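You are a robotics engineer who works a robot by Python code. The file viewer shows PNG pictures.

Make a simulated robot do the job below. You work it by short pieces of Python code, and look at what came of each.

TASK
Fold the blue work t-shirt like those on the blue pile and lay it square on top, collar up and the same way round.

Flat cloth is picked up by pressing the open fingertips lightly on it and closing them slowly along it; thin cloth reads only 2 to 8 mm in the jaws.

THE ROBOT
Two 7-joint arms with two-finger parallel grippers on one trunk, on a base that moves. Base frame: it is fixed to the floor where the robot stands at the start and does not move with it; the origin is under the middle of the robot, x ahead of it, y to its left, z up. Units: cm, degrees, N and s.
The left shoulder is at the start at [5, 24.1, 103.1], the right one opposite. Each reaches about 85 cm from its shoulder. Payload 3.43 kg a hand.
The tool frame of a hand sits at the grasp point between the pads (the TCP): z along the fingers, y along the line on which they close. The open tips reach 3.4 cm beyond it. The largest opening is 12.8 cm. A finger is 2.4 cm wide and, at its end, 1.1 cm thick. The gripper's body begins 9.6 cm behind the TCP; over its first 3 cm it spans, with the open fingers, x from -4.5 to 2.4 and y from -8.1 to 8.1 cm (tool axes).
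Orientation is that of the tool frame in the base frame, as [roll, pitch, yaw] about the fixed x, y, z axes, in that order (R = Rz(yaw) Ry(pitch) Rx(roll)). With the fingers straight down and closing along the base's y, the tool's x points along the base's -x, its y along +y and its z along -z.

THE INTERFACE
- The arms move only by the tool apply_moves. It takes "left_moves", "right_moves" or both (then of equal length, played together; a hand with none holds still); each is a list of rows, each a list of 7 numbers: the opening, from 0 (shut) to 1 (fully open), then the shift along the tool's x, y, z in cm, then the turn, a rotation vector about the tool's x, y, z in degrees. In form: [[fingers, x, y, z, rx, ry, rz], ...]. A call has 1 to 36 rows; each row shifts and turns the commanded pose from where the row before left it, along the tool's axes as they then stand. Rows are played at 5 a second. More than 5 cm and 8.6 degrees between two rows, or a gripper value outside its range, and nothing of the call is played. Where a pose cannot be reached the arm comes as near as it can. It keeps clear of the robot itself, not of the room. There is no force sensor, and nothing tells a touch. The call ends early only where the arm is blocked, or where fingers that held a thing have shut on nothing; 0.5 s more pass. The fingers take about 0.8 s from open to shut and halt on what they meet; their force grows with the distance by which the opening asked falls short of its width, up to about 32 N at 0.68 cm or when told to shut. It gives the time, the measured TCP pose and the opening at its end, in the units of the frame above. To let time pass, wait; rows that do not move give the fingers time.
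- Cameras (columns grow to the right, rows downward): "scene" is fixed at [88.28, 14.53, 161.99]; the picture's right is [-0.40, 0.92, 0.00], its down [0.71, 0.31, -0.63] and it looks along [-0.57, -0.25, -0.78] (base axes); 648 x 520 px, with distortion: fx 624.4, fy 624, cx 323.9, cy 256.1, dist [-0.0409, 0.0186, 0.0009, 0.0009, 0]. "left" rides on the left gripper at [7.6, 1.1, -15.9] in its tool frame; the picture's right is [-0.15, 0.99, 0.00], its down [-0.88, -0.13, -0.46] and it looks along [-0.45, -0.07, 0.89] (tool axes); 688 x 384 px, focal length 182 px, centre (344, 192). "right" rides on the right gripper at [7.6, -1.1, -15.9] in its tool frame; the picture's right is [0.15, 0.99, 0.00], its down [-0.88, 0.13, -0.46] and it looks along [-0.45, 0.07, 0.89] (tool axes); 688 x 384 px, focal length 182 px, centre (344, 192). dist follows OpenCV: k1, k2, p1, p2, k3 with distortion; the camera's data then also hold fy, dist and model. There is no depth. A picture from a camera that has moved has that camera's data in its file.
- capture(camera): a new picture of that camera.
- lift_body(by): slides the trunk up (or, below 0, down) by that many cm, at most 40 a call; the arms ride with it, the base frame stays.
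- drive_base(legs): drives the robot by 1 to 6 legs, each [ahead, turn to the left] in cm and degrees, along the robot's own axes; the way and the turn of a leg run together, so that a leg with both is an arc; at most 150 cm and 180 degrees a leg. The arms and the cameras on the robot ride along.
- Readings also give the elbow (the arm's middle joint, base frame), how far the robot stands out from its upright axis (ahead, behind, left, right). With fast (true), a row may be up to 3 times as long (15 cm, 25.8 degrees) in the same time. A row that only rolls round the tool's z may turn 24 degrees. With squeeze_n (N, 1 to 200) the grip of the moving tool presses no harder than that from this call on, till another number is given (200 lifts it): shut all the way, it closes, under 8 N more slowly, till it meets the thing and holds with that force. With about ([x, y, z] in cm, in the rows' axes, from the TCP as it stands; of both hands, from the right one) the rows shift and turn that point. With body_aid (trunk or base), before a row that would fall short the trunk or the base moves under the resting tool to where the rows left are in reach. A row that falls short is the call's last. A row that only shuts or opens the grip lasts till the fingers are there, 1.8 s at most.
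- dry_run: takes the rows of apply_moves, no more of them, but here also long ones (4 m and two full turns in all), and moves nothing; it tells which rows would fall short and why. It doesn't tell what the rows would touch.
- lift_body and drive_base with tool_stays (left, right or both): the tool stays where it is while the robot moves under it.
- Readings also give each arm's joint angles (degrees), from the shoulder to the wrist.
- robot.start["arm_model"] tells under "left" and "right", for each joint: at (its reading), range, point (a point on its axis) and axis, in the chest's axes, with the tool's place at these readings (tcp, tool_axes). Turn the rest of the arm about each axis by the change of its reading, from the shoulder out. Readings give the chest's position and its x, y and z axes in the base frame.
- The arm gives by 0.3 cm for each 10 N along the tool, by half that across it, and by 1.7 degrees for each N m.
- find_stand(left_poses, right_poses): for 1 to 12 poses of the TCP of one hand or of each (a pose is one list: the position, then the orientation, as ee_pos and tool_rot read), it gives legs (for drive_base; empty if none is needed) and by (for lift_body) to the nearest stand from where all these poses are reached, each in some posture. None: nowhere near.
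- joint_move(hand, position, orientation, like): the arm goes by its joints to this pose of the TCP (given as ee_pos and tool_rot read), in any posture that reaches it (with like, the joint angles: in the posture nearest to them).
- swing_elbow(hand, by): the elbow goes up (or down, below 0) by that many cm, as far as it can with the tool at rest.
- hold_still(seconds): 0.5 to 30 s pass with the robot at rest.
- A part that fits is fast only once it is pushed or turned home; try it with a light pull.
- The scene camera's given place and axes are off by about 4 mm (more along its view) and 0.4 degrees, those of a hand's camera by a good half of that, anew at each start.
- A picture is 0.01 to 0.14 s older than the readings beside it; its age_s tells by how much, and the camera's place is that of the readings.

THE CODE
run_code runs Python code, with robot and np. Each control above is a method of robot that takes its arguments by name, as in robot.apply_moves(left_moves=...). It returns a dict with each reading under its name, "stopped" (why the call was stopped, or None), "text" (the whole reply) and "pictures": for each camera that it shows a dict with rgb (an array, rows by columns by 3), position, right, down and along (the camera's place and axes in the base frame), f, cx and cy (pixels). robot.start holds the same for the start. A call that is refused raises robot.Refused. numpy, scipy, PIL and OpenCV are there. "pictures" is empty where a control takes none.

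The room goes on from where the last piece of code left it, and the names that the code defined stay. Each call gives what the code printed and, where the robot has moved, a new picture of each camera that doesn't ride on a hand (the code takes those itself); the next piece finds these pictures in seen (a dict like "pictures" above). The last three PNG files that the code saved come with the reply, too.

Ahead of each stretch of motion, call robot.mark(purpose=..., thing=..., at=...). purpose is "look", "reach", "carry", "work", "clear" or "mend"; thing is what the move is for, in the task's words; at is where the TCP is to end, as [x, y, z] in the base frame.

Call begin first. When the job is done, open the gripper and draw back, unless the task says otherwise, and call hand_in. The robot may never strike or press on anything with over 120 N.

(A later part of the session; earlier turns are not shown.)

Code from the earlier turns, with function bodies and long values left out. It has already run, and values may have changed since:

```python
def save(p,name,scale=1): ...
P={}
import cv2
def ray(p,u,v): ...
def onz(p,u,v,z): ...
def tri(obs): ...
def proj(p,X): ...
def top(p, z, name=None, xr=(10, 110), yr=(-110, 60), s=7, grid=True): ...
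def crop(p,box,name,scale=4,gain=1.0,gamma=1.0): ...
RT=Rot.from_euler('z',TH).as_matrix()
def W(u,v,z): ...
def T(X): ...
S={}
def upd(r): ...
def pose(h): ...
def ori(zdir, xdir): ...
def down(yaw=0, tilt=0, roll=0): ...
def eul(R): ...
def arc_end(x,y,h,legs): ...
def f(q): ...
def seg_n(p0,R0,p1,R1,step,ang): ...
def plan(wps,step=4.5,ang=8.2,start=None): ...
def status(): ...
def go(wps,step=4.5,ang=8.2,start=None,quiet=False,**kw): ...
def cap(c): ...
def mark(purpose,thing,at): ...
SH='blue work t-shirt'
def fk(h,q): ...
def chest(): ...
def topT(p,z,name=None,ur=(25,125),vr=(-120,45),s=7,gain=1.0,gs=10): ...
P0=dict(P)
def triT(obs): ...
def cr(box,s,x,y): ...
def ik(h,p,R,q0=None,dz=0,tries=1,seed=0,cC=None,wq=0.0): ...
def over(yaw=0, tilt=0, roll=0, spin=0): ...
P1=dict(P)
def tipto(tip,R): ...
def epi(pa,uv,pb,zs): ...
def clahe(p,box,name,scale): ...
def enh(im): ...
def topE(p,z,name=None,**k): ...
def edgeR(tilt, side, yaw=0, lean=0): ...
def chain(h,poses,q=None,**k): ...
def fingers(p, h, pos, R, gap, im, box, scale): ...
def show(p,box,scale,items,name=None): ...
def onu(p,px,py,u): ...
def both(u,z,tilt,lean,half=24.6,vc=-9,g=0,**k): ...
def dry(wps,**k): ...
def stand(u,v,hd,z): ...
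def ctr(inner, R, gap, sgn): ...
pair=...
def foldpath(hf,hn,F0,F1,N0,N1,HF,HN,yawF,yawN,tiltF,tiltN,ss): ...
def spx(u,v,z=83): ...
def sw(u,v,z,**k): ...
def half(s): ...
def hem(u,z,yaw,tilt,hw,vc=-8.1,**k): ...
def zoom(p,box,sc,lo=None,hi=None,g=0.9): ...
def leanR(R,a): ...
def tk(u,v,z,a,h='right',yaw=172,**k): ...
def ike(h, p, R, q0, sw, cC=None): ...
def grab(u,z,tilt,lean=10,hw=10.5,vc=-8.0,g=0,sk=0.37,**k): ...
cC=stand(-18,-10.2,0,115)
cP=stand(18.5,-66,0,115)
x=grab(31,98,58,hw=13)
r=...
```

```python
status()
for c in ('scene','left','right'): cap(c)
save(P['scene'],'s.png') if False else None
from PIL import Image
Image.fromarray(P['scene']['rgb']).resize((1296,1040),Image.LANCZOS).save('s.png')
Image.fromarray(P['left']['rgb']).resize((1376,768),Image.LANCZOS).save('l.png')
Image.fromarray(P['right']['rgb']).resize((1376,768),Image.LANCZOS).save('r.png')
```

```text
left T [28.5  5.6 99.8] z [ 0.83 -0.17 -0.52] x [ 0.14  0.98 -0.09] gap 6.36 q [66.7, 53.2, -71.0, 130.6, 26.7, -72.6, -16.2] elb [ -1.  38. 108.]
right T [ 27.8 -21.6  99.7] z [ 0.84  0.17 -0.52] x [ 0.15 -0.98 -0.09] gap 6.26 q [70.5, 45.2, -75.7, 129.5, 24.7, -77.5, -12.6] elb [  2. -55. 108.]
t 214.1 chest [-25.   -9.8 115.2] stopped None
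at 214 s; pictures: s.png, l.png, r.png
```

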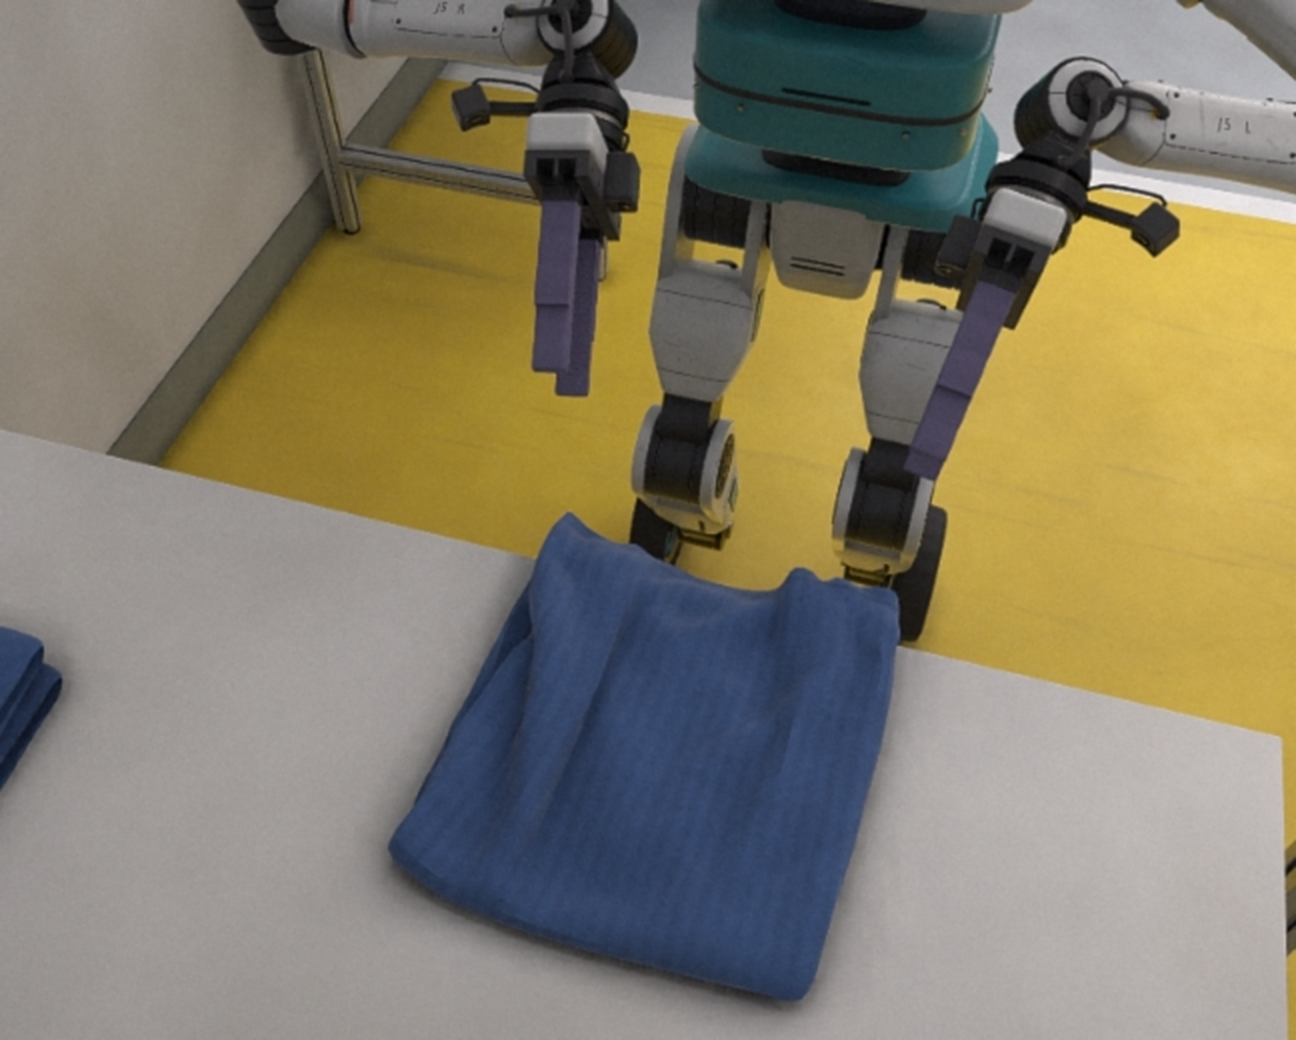

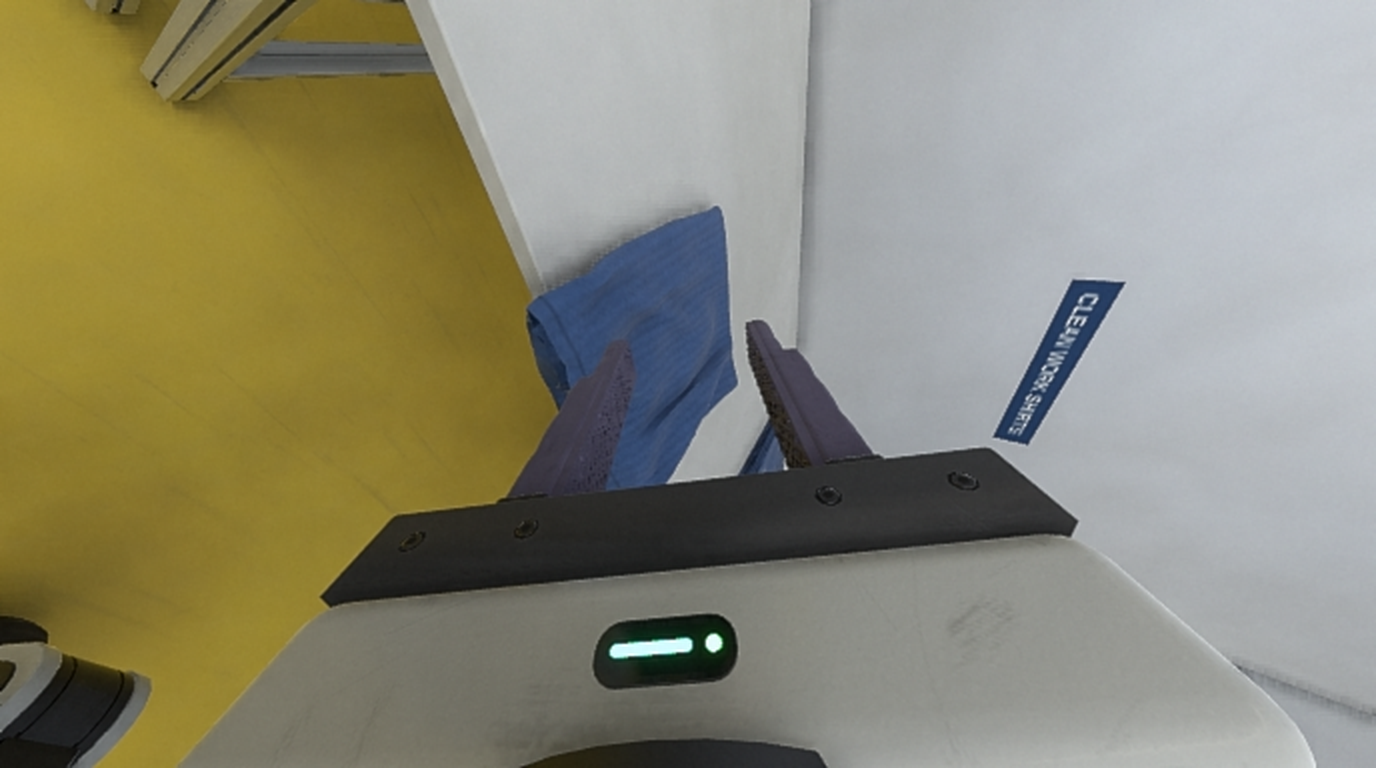

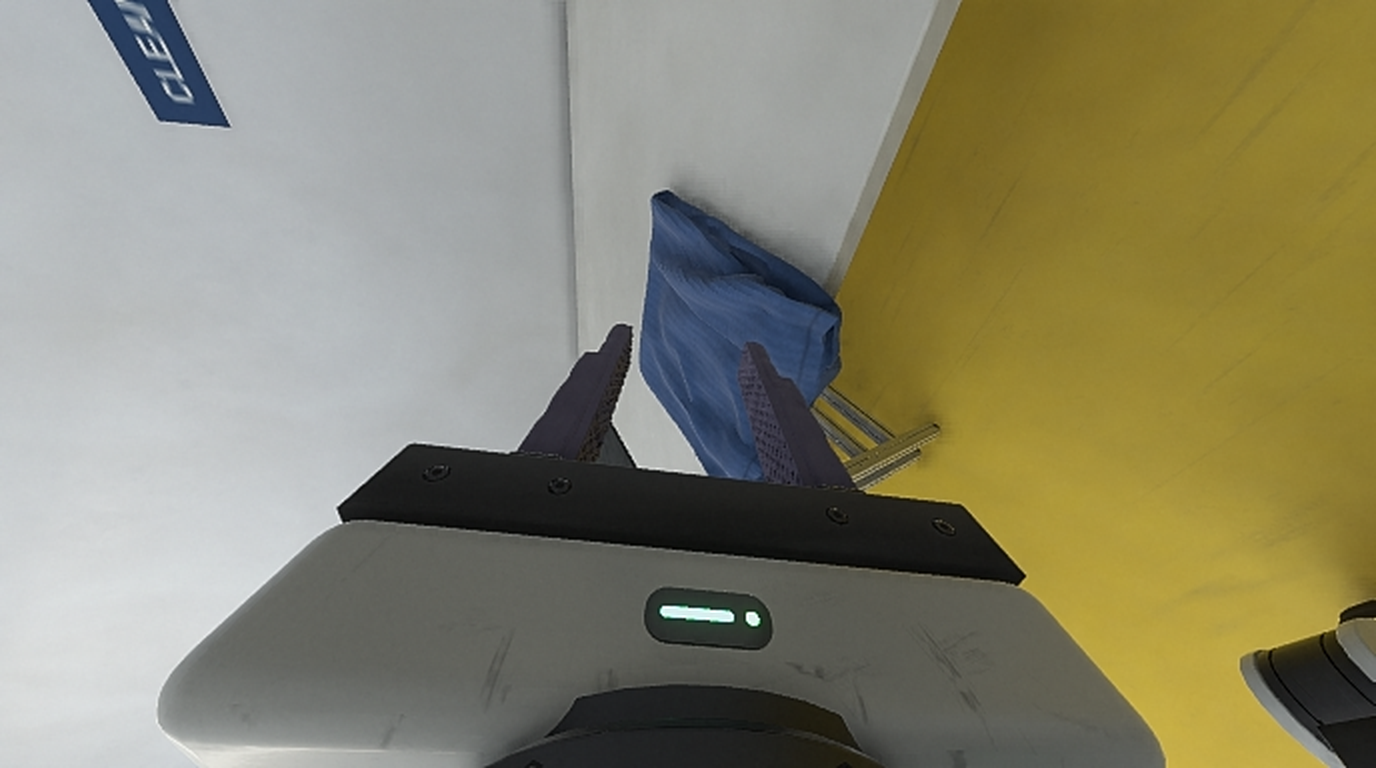

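```python
wp=[grab(27,92,66,hw=11.5,g=0.6),grab(26.5,83.5,72,g=0.62)]
r=dry(wp)
if 'every row' in r['text']:
    mark('reach',SH,wp[-1]['right'][0])
    go(wp)
    for c in('left','right'): cap(c)
    Image.fromarray(P['left']['rgb']).resize((1376,768),Image.LANCZOS).save('l.png')
    Image.fromarray(P['right']['rgb']).resize((1376,768),Image.LANCZOS).save('r.png')
    pair('a.png',box=(250,70,440,260),sc=4.5)
```

```text
4 4 rows: every row is in reach
left T [23.7  3.1 84.6] z [ 0.94 -0.17 -0.31] x [ 0.16  0.98 -0.06] gap 7.85 q [39.8, 47.9, -86.8, 123.4, -31.7, -66.9, 6.1] elb [-5. 36. 98.]
right T [ 23.  -19.   84.6] z [ 0.94  0.17 -0.31] x [ 0.17 -0.98 -0.06] gap 7.85 q [45.7, 39.9, -93.9, 121.7, -30.0, -73.6, 6.7] elb [ -3. -53.  97.]
t 215.9 chest [-25.   -9.8 115.1] stopped None
at 216 s; pictures: scene, l.png, r.png, a.png
```

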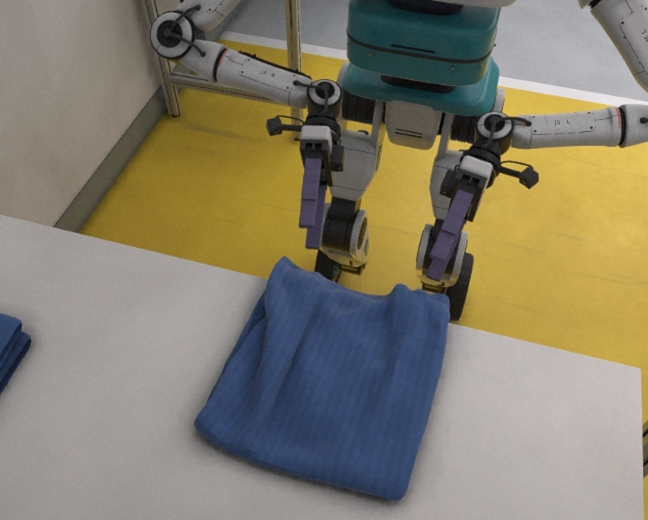

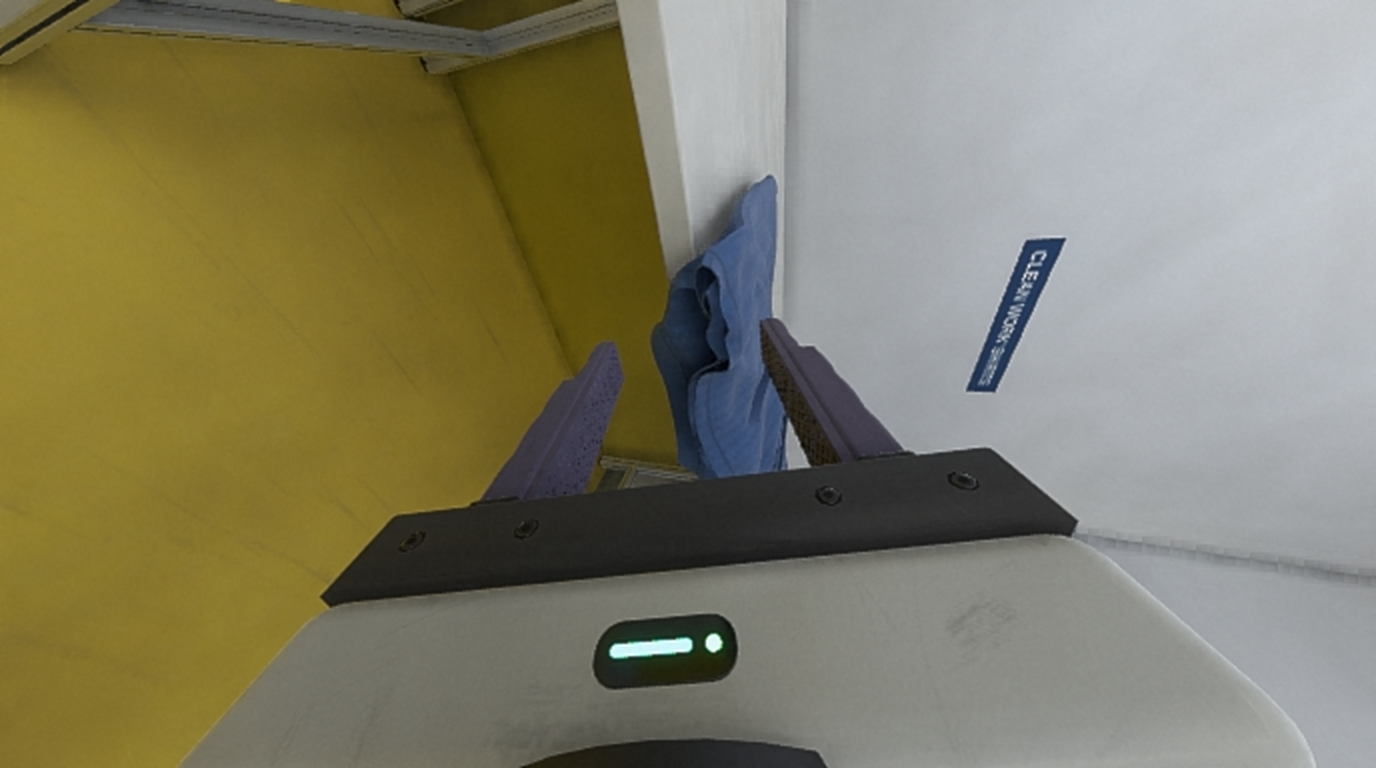

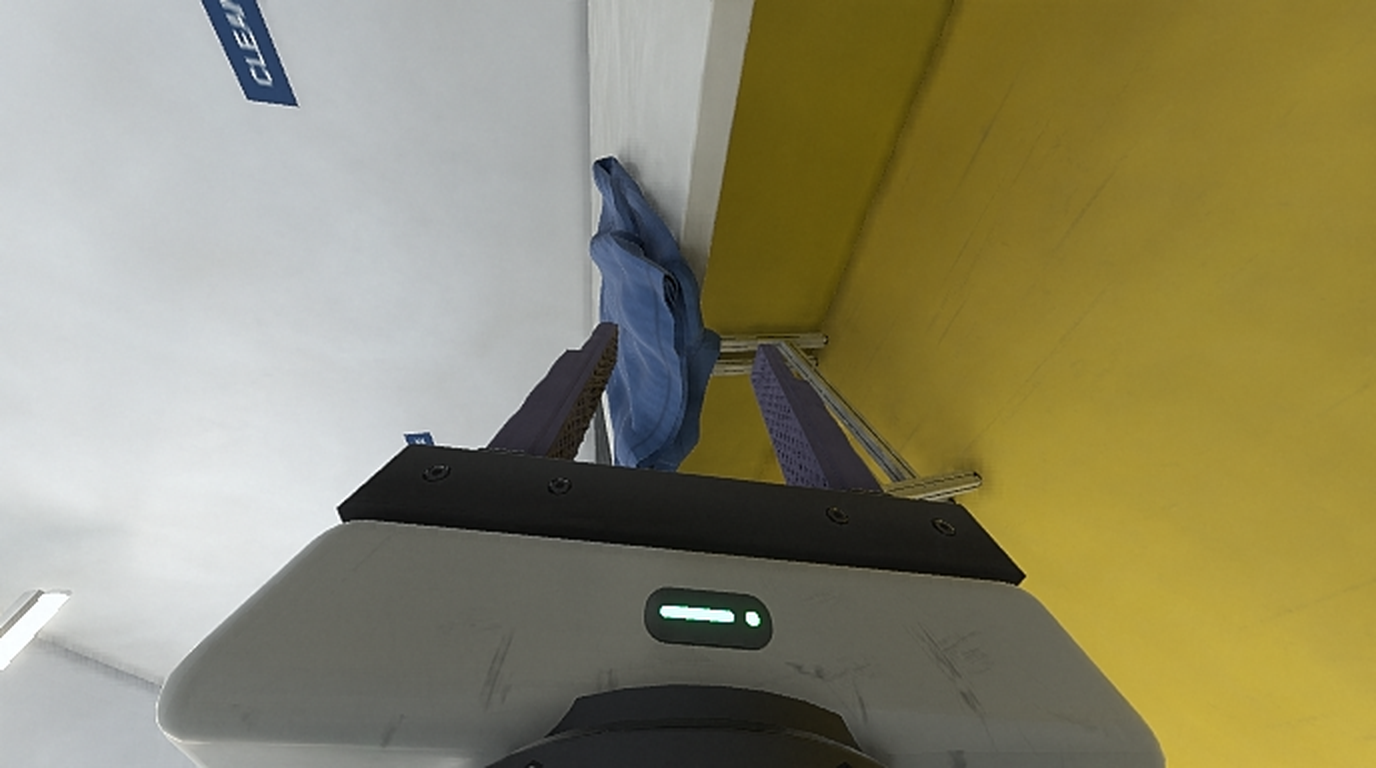

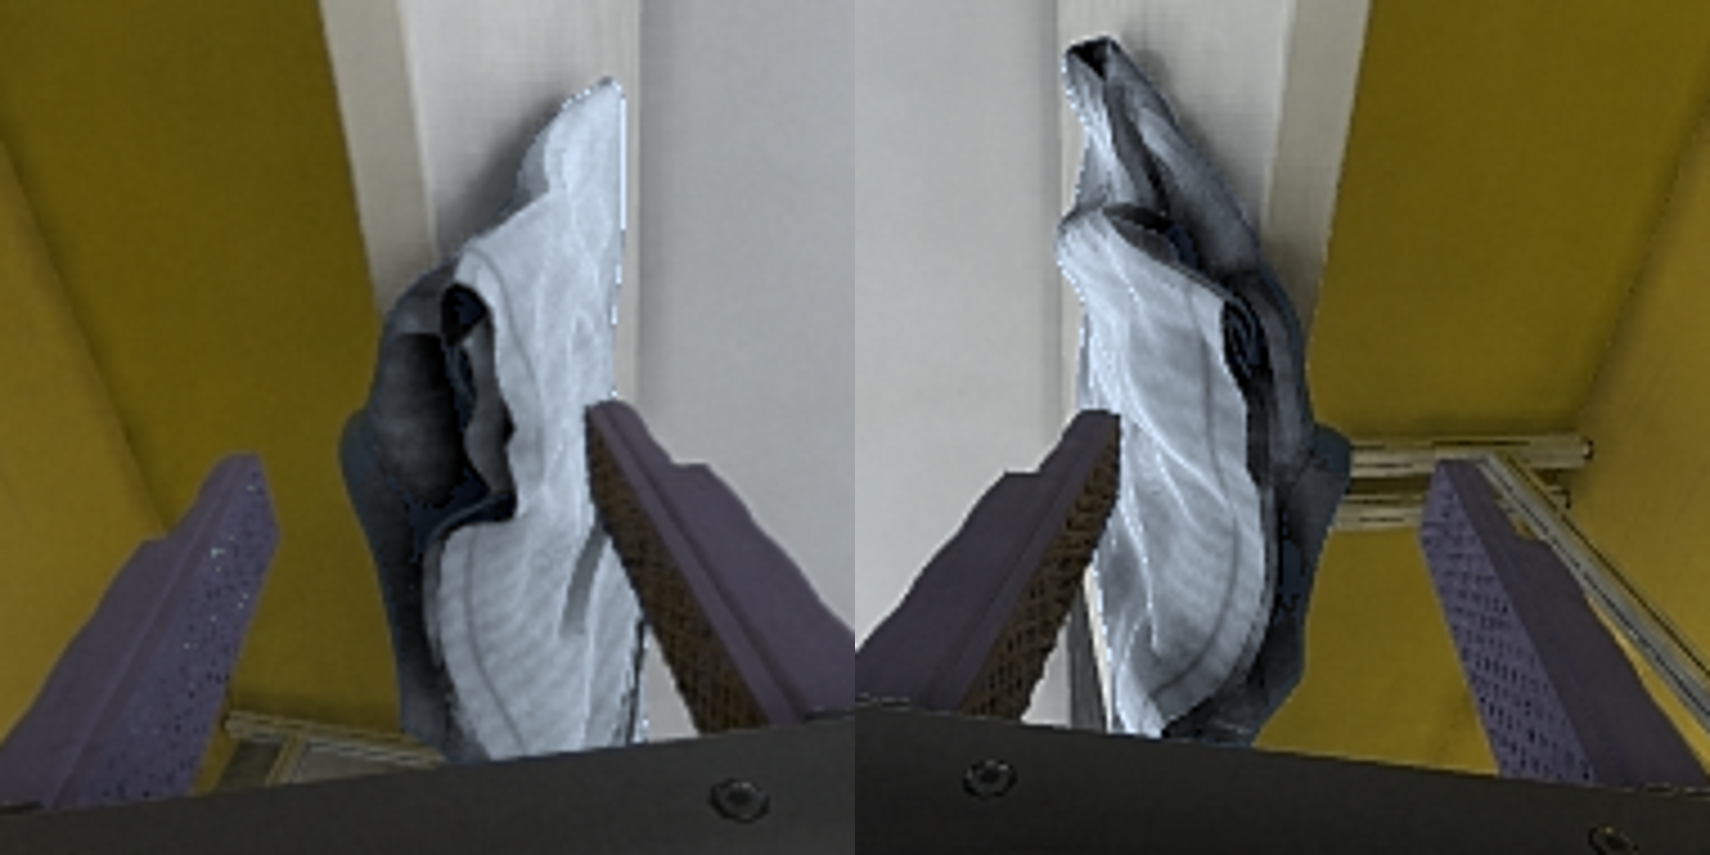

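```python
def frontT(p,u,vr=(-28,12),zr=(75,92),s=36,gain=2.0):
    zs=np.arange(zr[1],zr[0],-1/s); vs=np.arange(vr[1],vr[0],-1/s)
    V,Z=np.meshgrid(vs,zs)
    X=np.stack([np.full_like(V,u),V,Z],-1)@RT.T
    uv=proj(p,X).astype(np.float32)
    im=cv2.remap(p['rgb'],uv[...,0],uv[...,1],cv2.INTER_CUBIC)
    im=np.ascontiguousarray((np.clip(im/255.*gain,0,1)**0.8*255).astype(np.uint8)); ov=im.copy()
    for z in range(int(zr[0])+1,int(zr[1])+1,2):
        r=int((zr[1]-z)*s); cv2.line(ov,(0,r),(im.shape[1],r),(255,0,0),1)
        for I in(im,ov): cv2.putText(I,str(z),(2,r-2),0,0.5,(255,40,40),1)
    for v in range(int(vr[0]),int(vr[1])+1,2):
        c=int((vr[1]-v)*s); cv2.line(ov,(c,0),(c,im.shape[0]),(255,0,0),1)
        for I in(im,ov): cv2.putText(I,str(v),(c+2,12),0,0.5,(255,40,40),1)
    return cv2.addWeighted(im,0.75,ov,0.25,0)
Image.fromarray(np.vstack([frontT(P['left'],32),frontT(P['right'],32)])).save('a.png')
print(T(P['left']['position']),T(P['right']['position']))
topT(seen['scene'],84,'b.png',ur=(22,70),vr=(-32,16),s=20,gain=1.6,gs=5)
```

```text
[10.47495729 13.37318847 90.08      ] [  9.68368543 -29.25489252  90.16      ]
at 216 s; pictures: a.png, b.png
```

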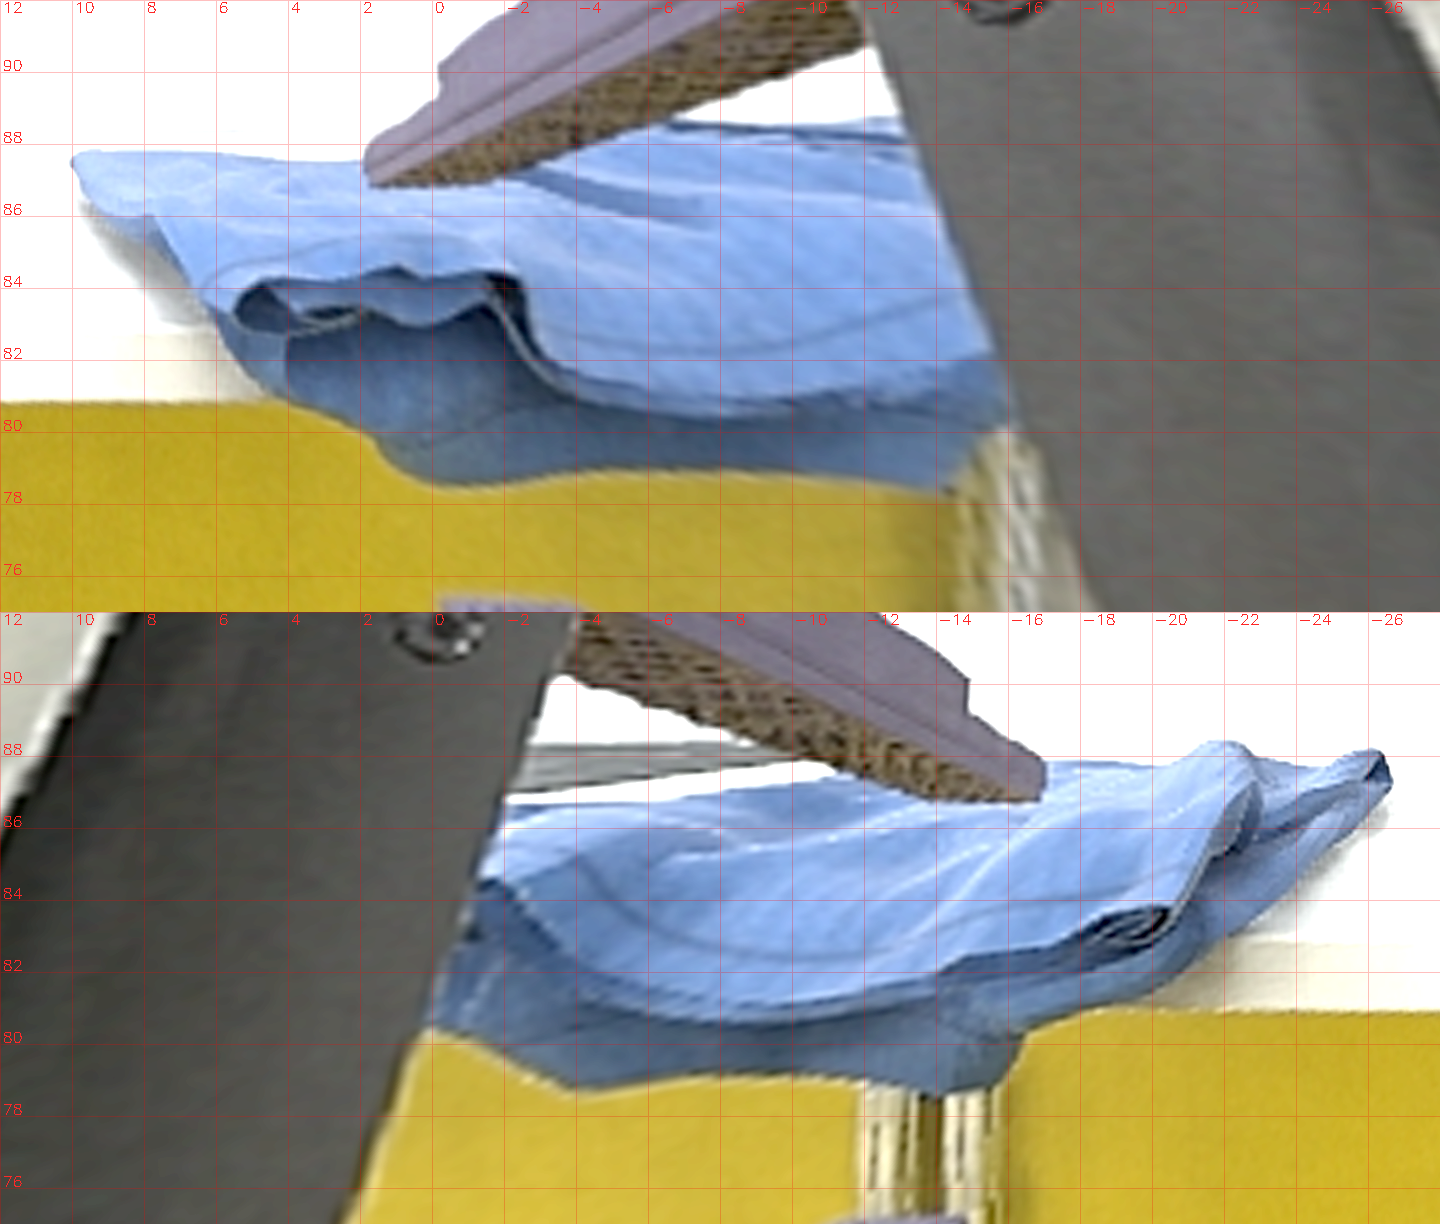

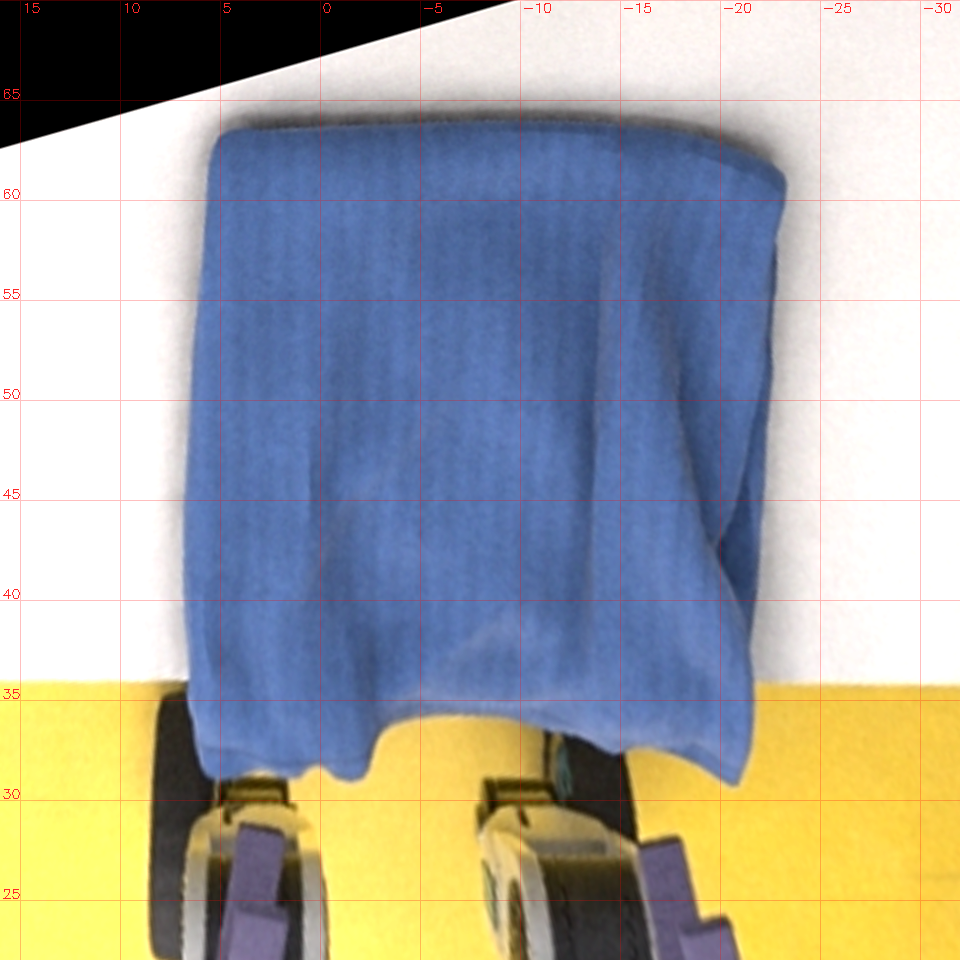

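```python
def low(u,z,gap,tilt=76,sk=0,hw=10.3,vc=-7.7,**k):
    t=np.radians(tilt)
    return grab(u+gap/2*np.cos(t),z+gap/2*np.sin(t),tilt,hw=hw,vc=vc,g=gap/12.7,sk=sk,**k)
wp=[low(30.5,77.7,10,n=3),low(35.7,77.7,10,n=3),low(35.2,78.9,9.5,n=1),low(34.1,79.7,8.9,n=2),low(33.8,81.2,7.6,n=2),low(33.9,83.4,5.8,n=2)]
r=dry(wp)
if 'every row' in r['text']:
    mark('reach',SH,wp[-1]['right'][0])
    go(wp)
    for c in('left','right'): cap(c)
    pair('a.png',box=(250,70,440,260),sc=4.5)
    Image.fromarray(np.hstack([cv2.resize(np.clip(P[h]['rgb'][70:260,250:440]*1.7,0,255).astype(np.uint8),None,fx=4.5,fy=4.5,interpolation=cv2.INTER_CUBIC) for h in('left','right')])).save('b.png')
```

```text
13 13 rows: every row is in reach
left T [31.4  3.2 87. ] z [ 0.96 -0.18 -0.24] x [ 0.17  0.98 -0.04] gap 5.85 q [46.3, 44.5, -83.4, 112.7, -28.3, -58.4, 5.9] elb [-2. 34. 99.]
right T [ 31.4 -18.6  87. ] z [ 0.96  0.17 -0.23] x [ 0.17 -0.99 -0.04] gap 5.85 q [52.5, 36.0, -90.7, 109.5, -26.4, -64.8, 7.9] elb [  0. -51.  99.]
t 219.5 chest [-25.   -9.8 115.2] stopped None
at 220 s; pictures: scene, a.png, b.png
```

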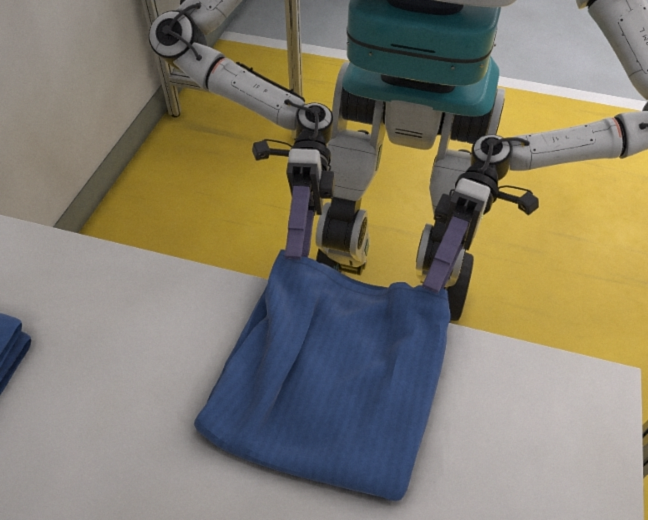

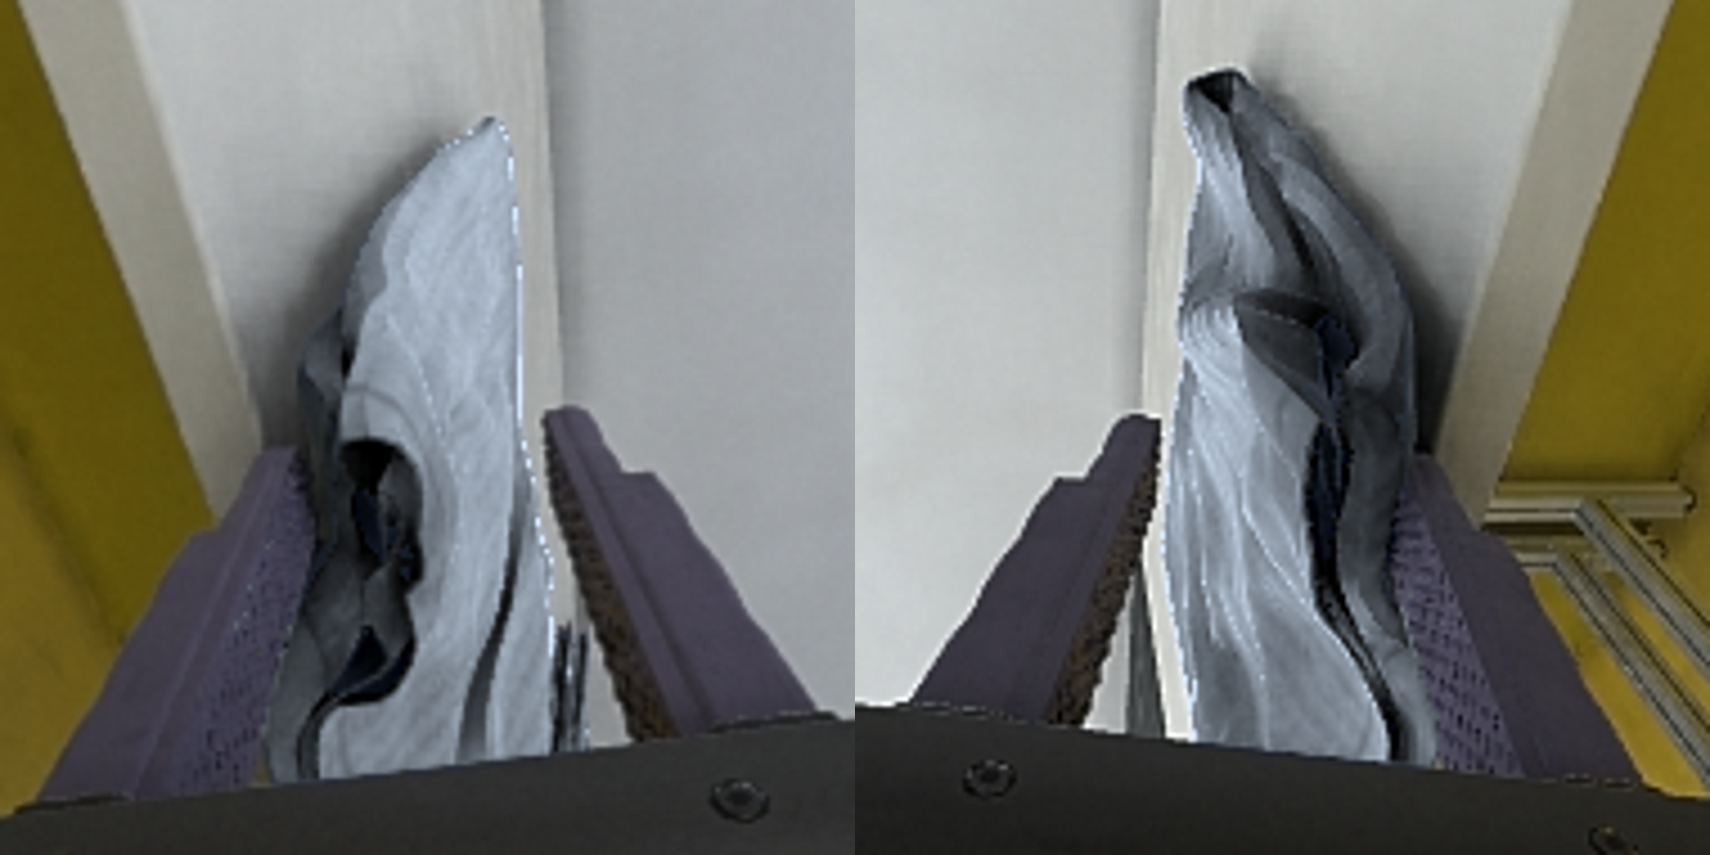

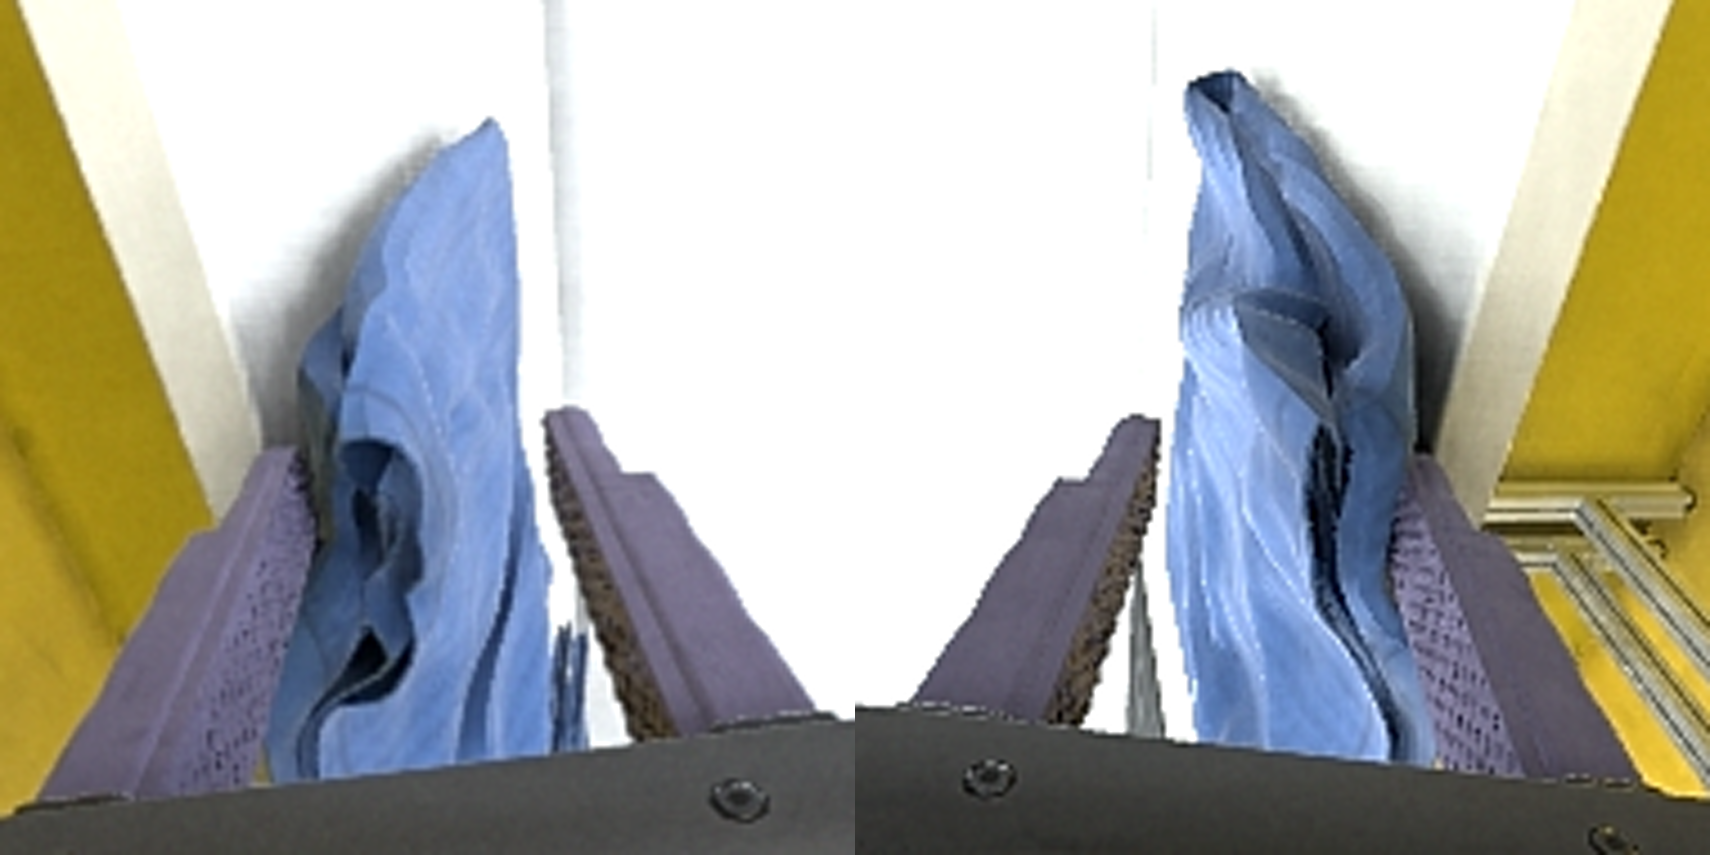

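```python
wp=[low(37.1,83.3,5.8,sk=0.3,n=4)]
mark('reach',SH,wp[-1]['right'][0])
go(wp)
for c in('left','right'): cap(c)
def pair2(name='b.png',box=(250,70,440,260),sc=4.5,g=1.7):
    Image.fromarray(np.hstack([cv2.resize(np.clip(P[h]['rgb'][box[1]:box[3],box[0]:box[2]]*g,0,255).astype(np.uint8),None,fx=sc,fy=sc,interpolation=cv2.INTER_CUBIC) for h in('left','right')])).save(name)
pair2()
topT(cap('scene'),85,'c.png',ur=(22,70),vr=(-32,16),s=20,gain=1.6,gs=5)
```

```text
left T [34.8  3.2 86.9] z [ 0.96 -0.17 -0.24] x [ 0.17  0.99 -0.04] gap 5.85 q [48.3, 41.9, -81.9, 106.2, -26.0, -54.6, 5.6] elb [-1. 33. 99.]
right T [ 34.3 -18.6  86.9] z [ 0.96  0.17 -0.23] x [ 0.17 -0.98 -0.04] gap 5.85 q [53.9, 34.3, -89.3, 103.8, -24.8, -60.4, 8.0] elb [  1. -50.  99.]
t 220.9 chest [-25.   -9.8 115.2] stopped None
at 221 s; pictures: scene, b.png, c.png
```

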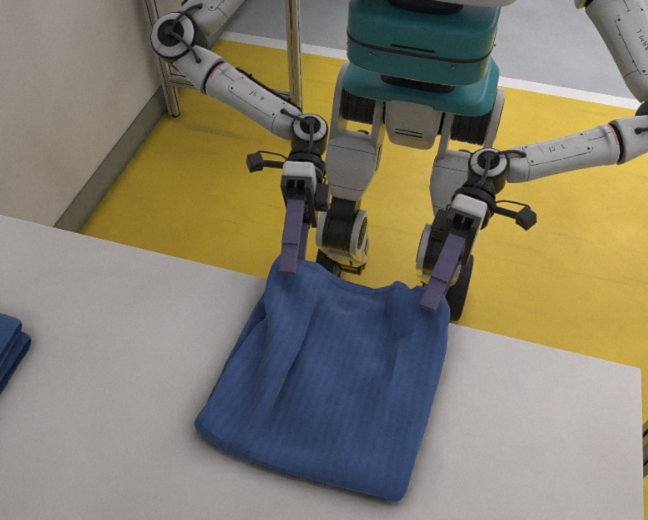

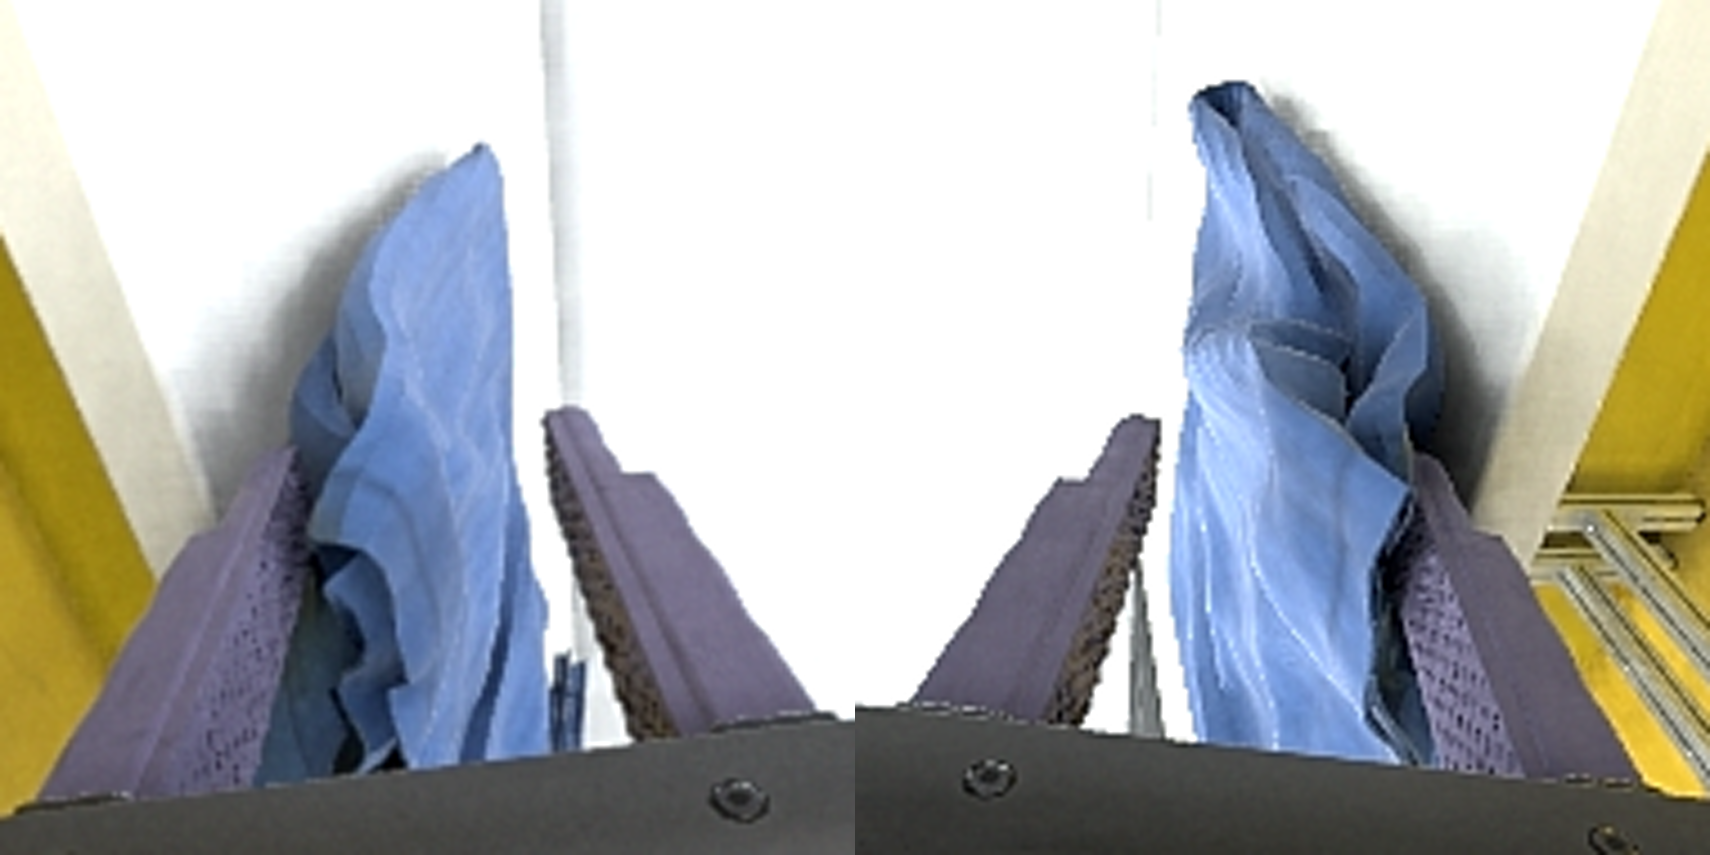

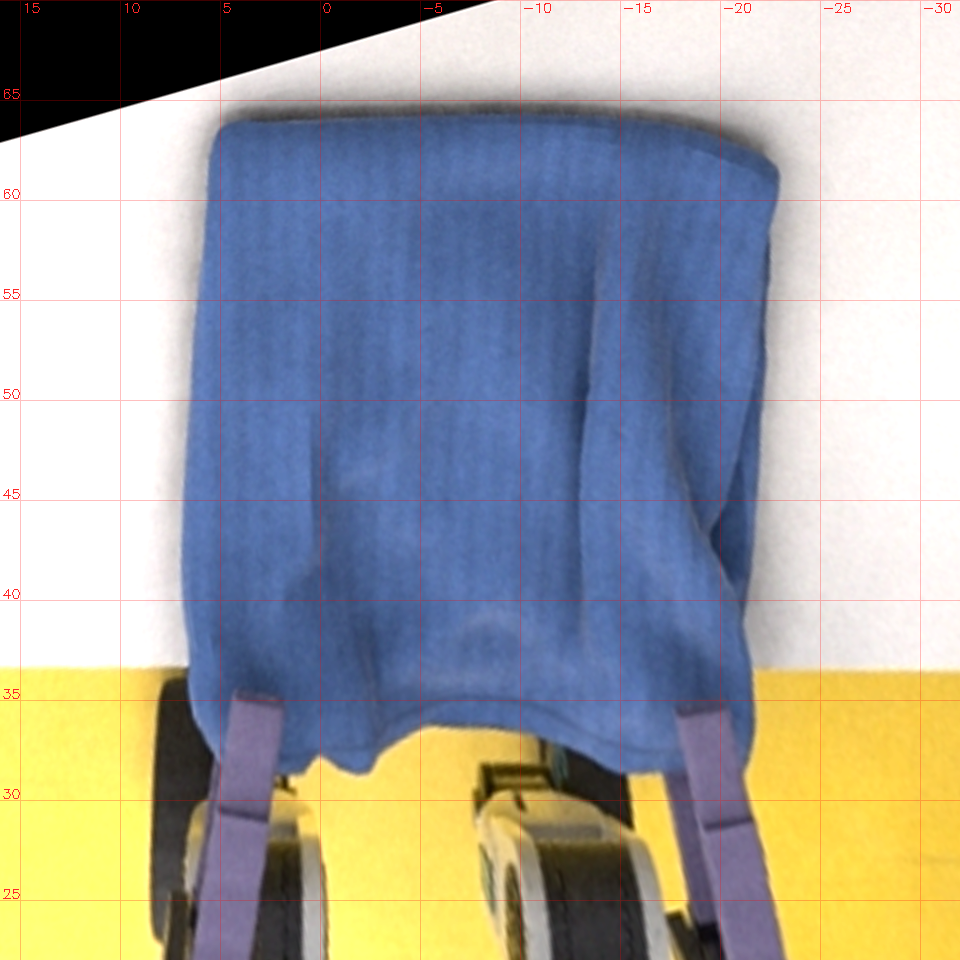

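```python
def fscale(h,box,sc,gain=2.6):
    p=P[h]; pos,R=pose(h); gap=S[h+'_finger_gap']
    im=cv2.resize((np.clip(p['rgb'][box[1]:box[3],box[0]:box[2]]/255.*gain,0,1)**0.9*255).astype(np.uint8),None,fx=sc,fy=sc,interpolation=cv2.INTER_CUBIC)
    y=R.apply([0,1,0]); sg=-1 if y[2]>0 else 1
    for d in range(0,7):
        pts=[pos+R.apply([x,sg*gap/2,3.4-d]) for x in(1.2,-1.2)]
        uv=((proj(p,np.array(pts))+0.5-np.array(box[:2]))*sc).astype(int)
        cv2.circle(im,tuple(uv[0].tolist()),2,(255,0,0),-1); cv2.circle(im,tuple(uv[1].tolist()),2,(255,255,0),-1)
        cv2.putText(im,str(d),tuple((uv[0]+[-14 if h=='left' else 6,4]).tolist()),0,0.45,(255,0,0),1)
    return im
Image.fromarray(np.hstack([fscale('left',(290,125,375,245),9),fscale('right',(310,125,395,245),9)])).save('a.png')
```

```text
at 221 s; pictures: a.png
```

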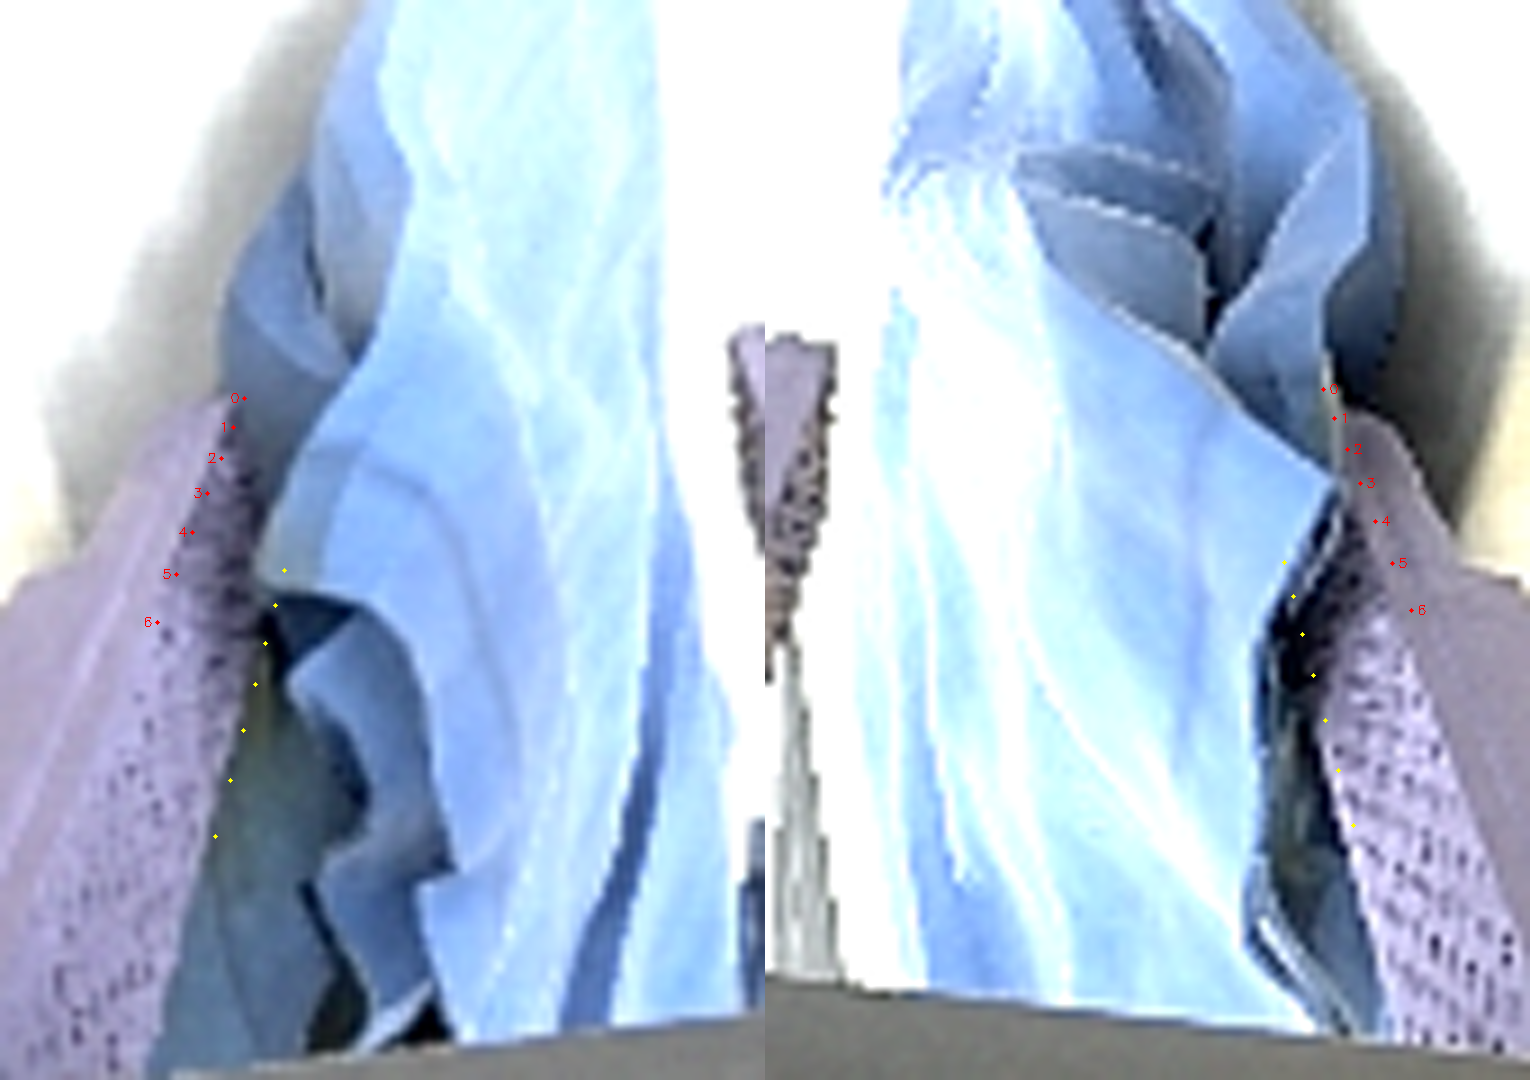

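```python
Pa={h:P[h] for h in P}
print(P0.keys(), P1.keys())
ims=[]
for D in (P0,P1):
    for h in ('right','left'):
        if h in D:
            print(h,T(D[h]['position']).round(0))
            ims.append(topT(D[h],85.5,None,ur=(48,96),vr=(-87,-45),s=10,gain=1.8,gs=5))
Image.fromarray(np.hstack(ims)).save('a.png')
```

```text
dict_keys(['scene', 'left', 'right']) dict_keys(['scene', 'left', 'right'])
right [ 54. -47. 128.]
left [ 48.   3. 133.]
right [ 51. -26. 121.]
left [ 48.   3. 133.]
at 221 s; pictures: a.png
```

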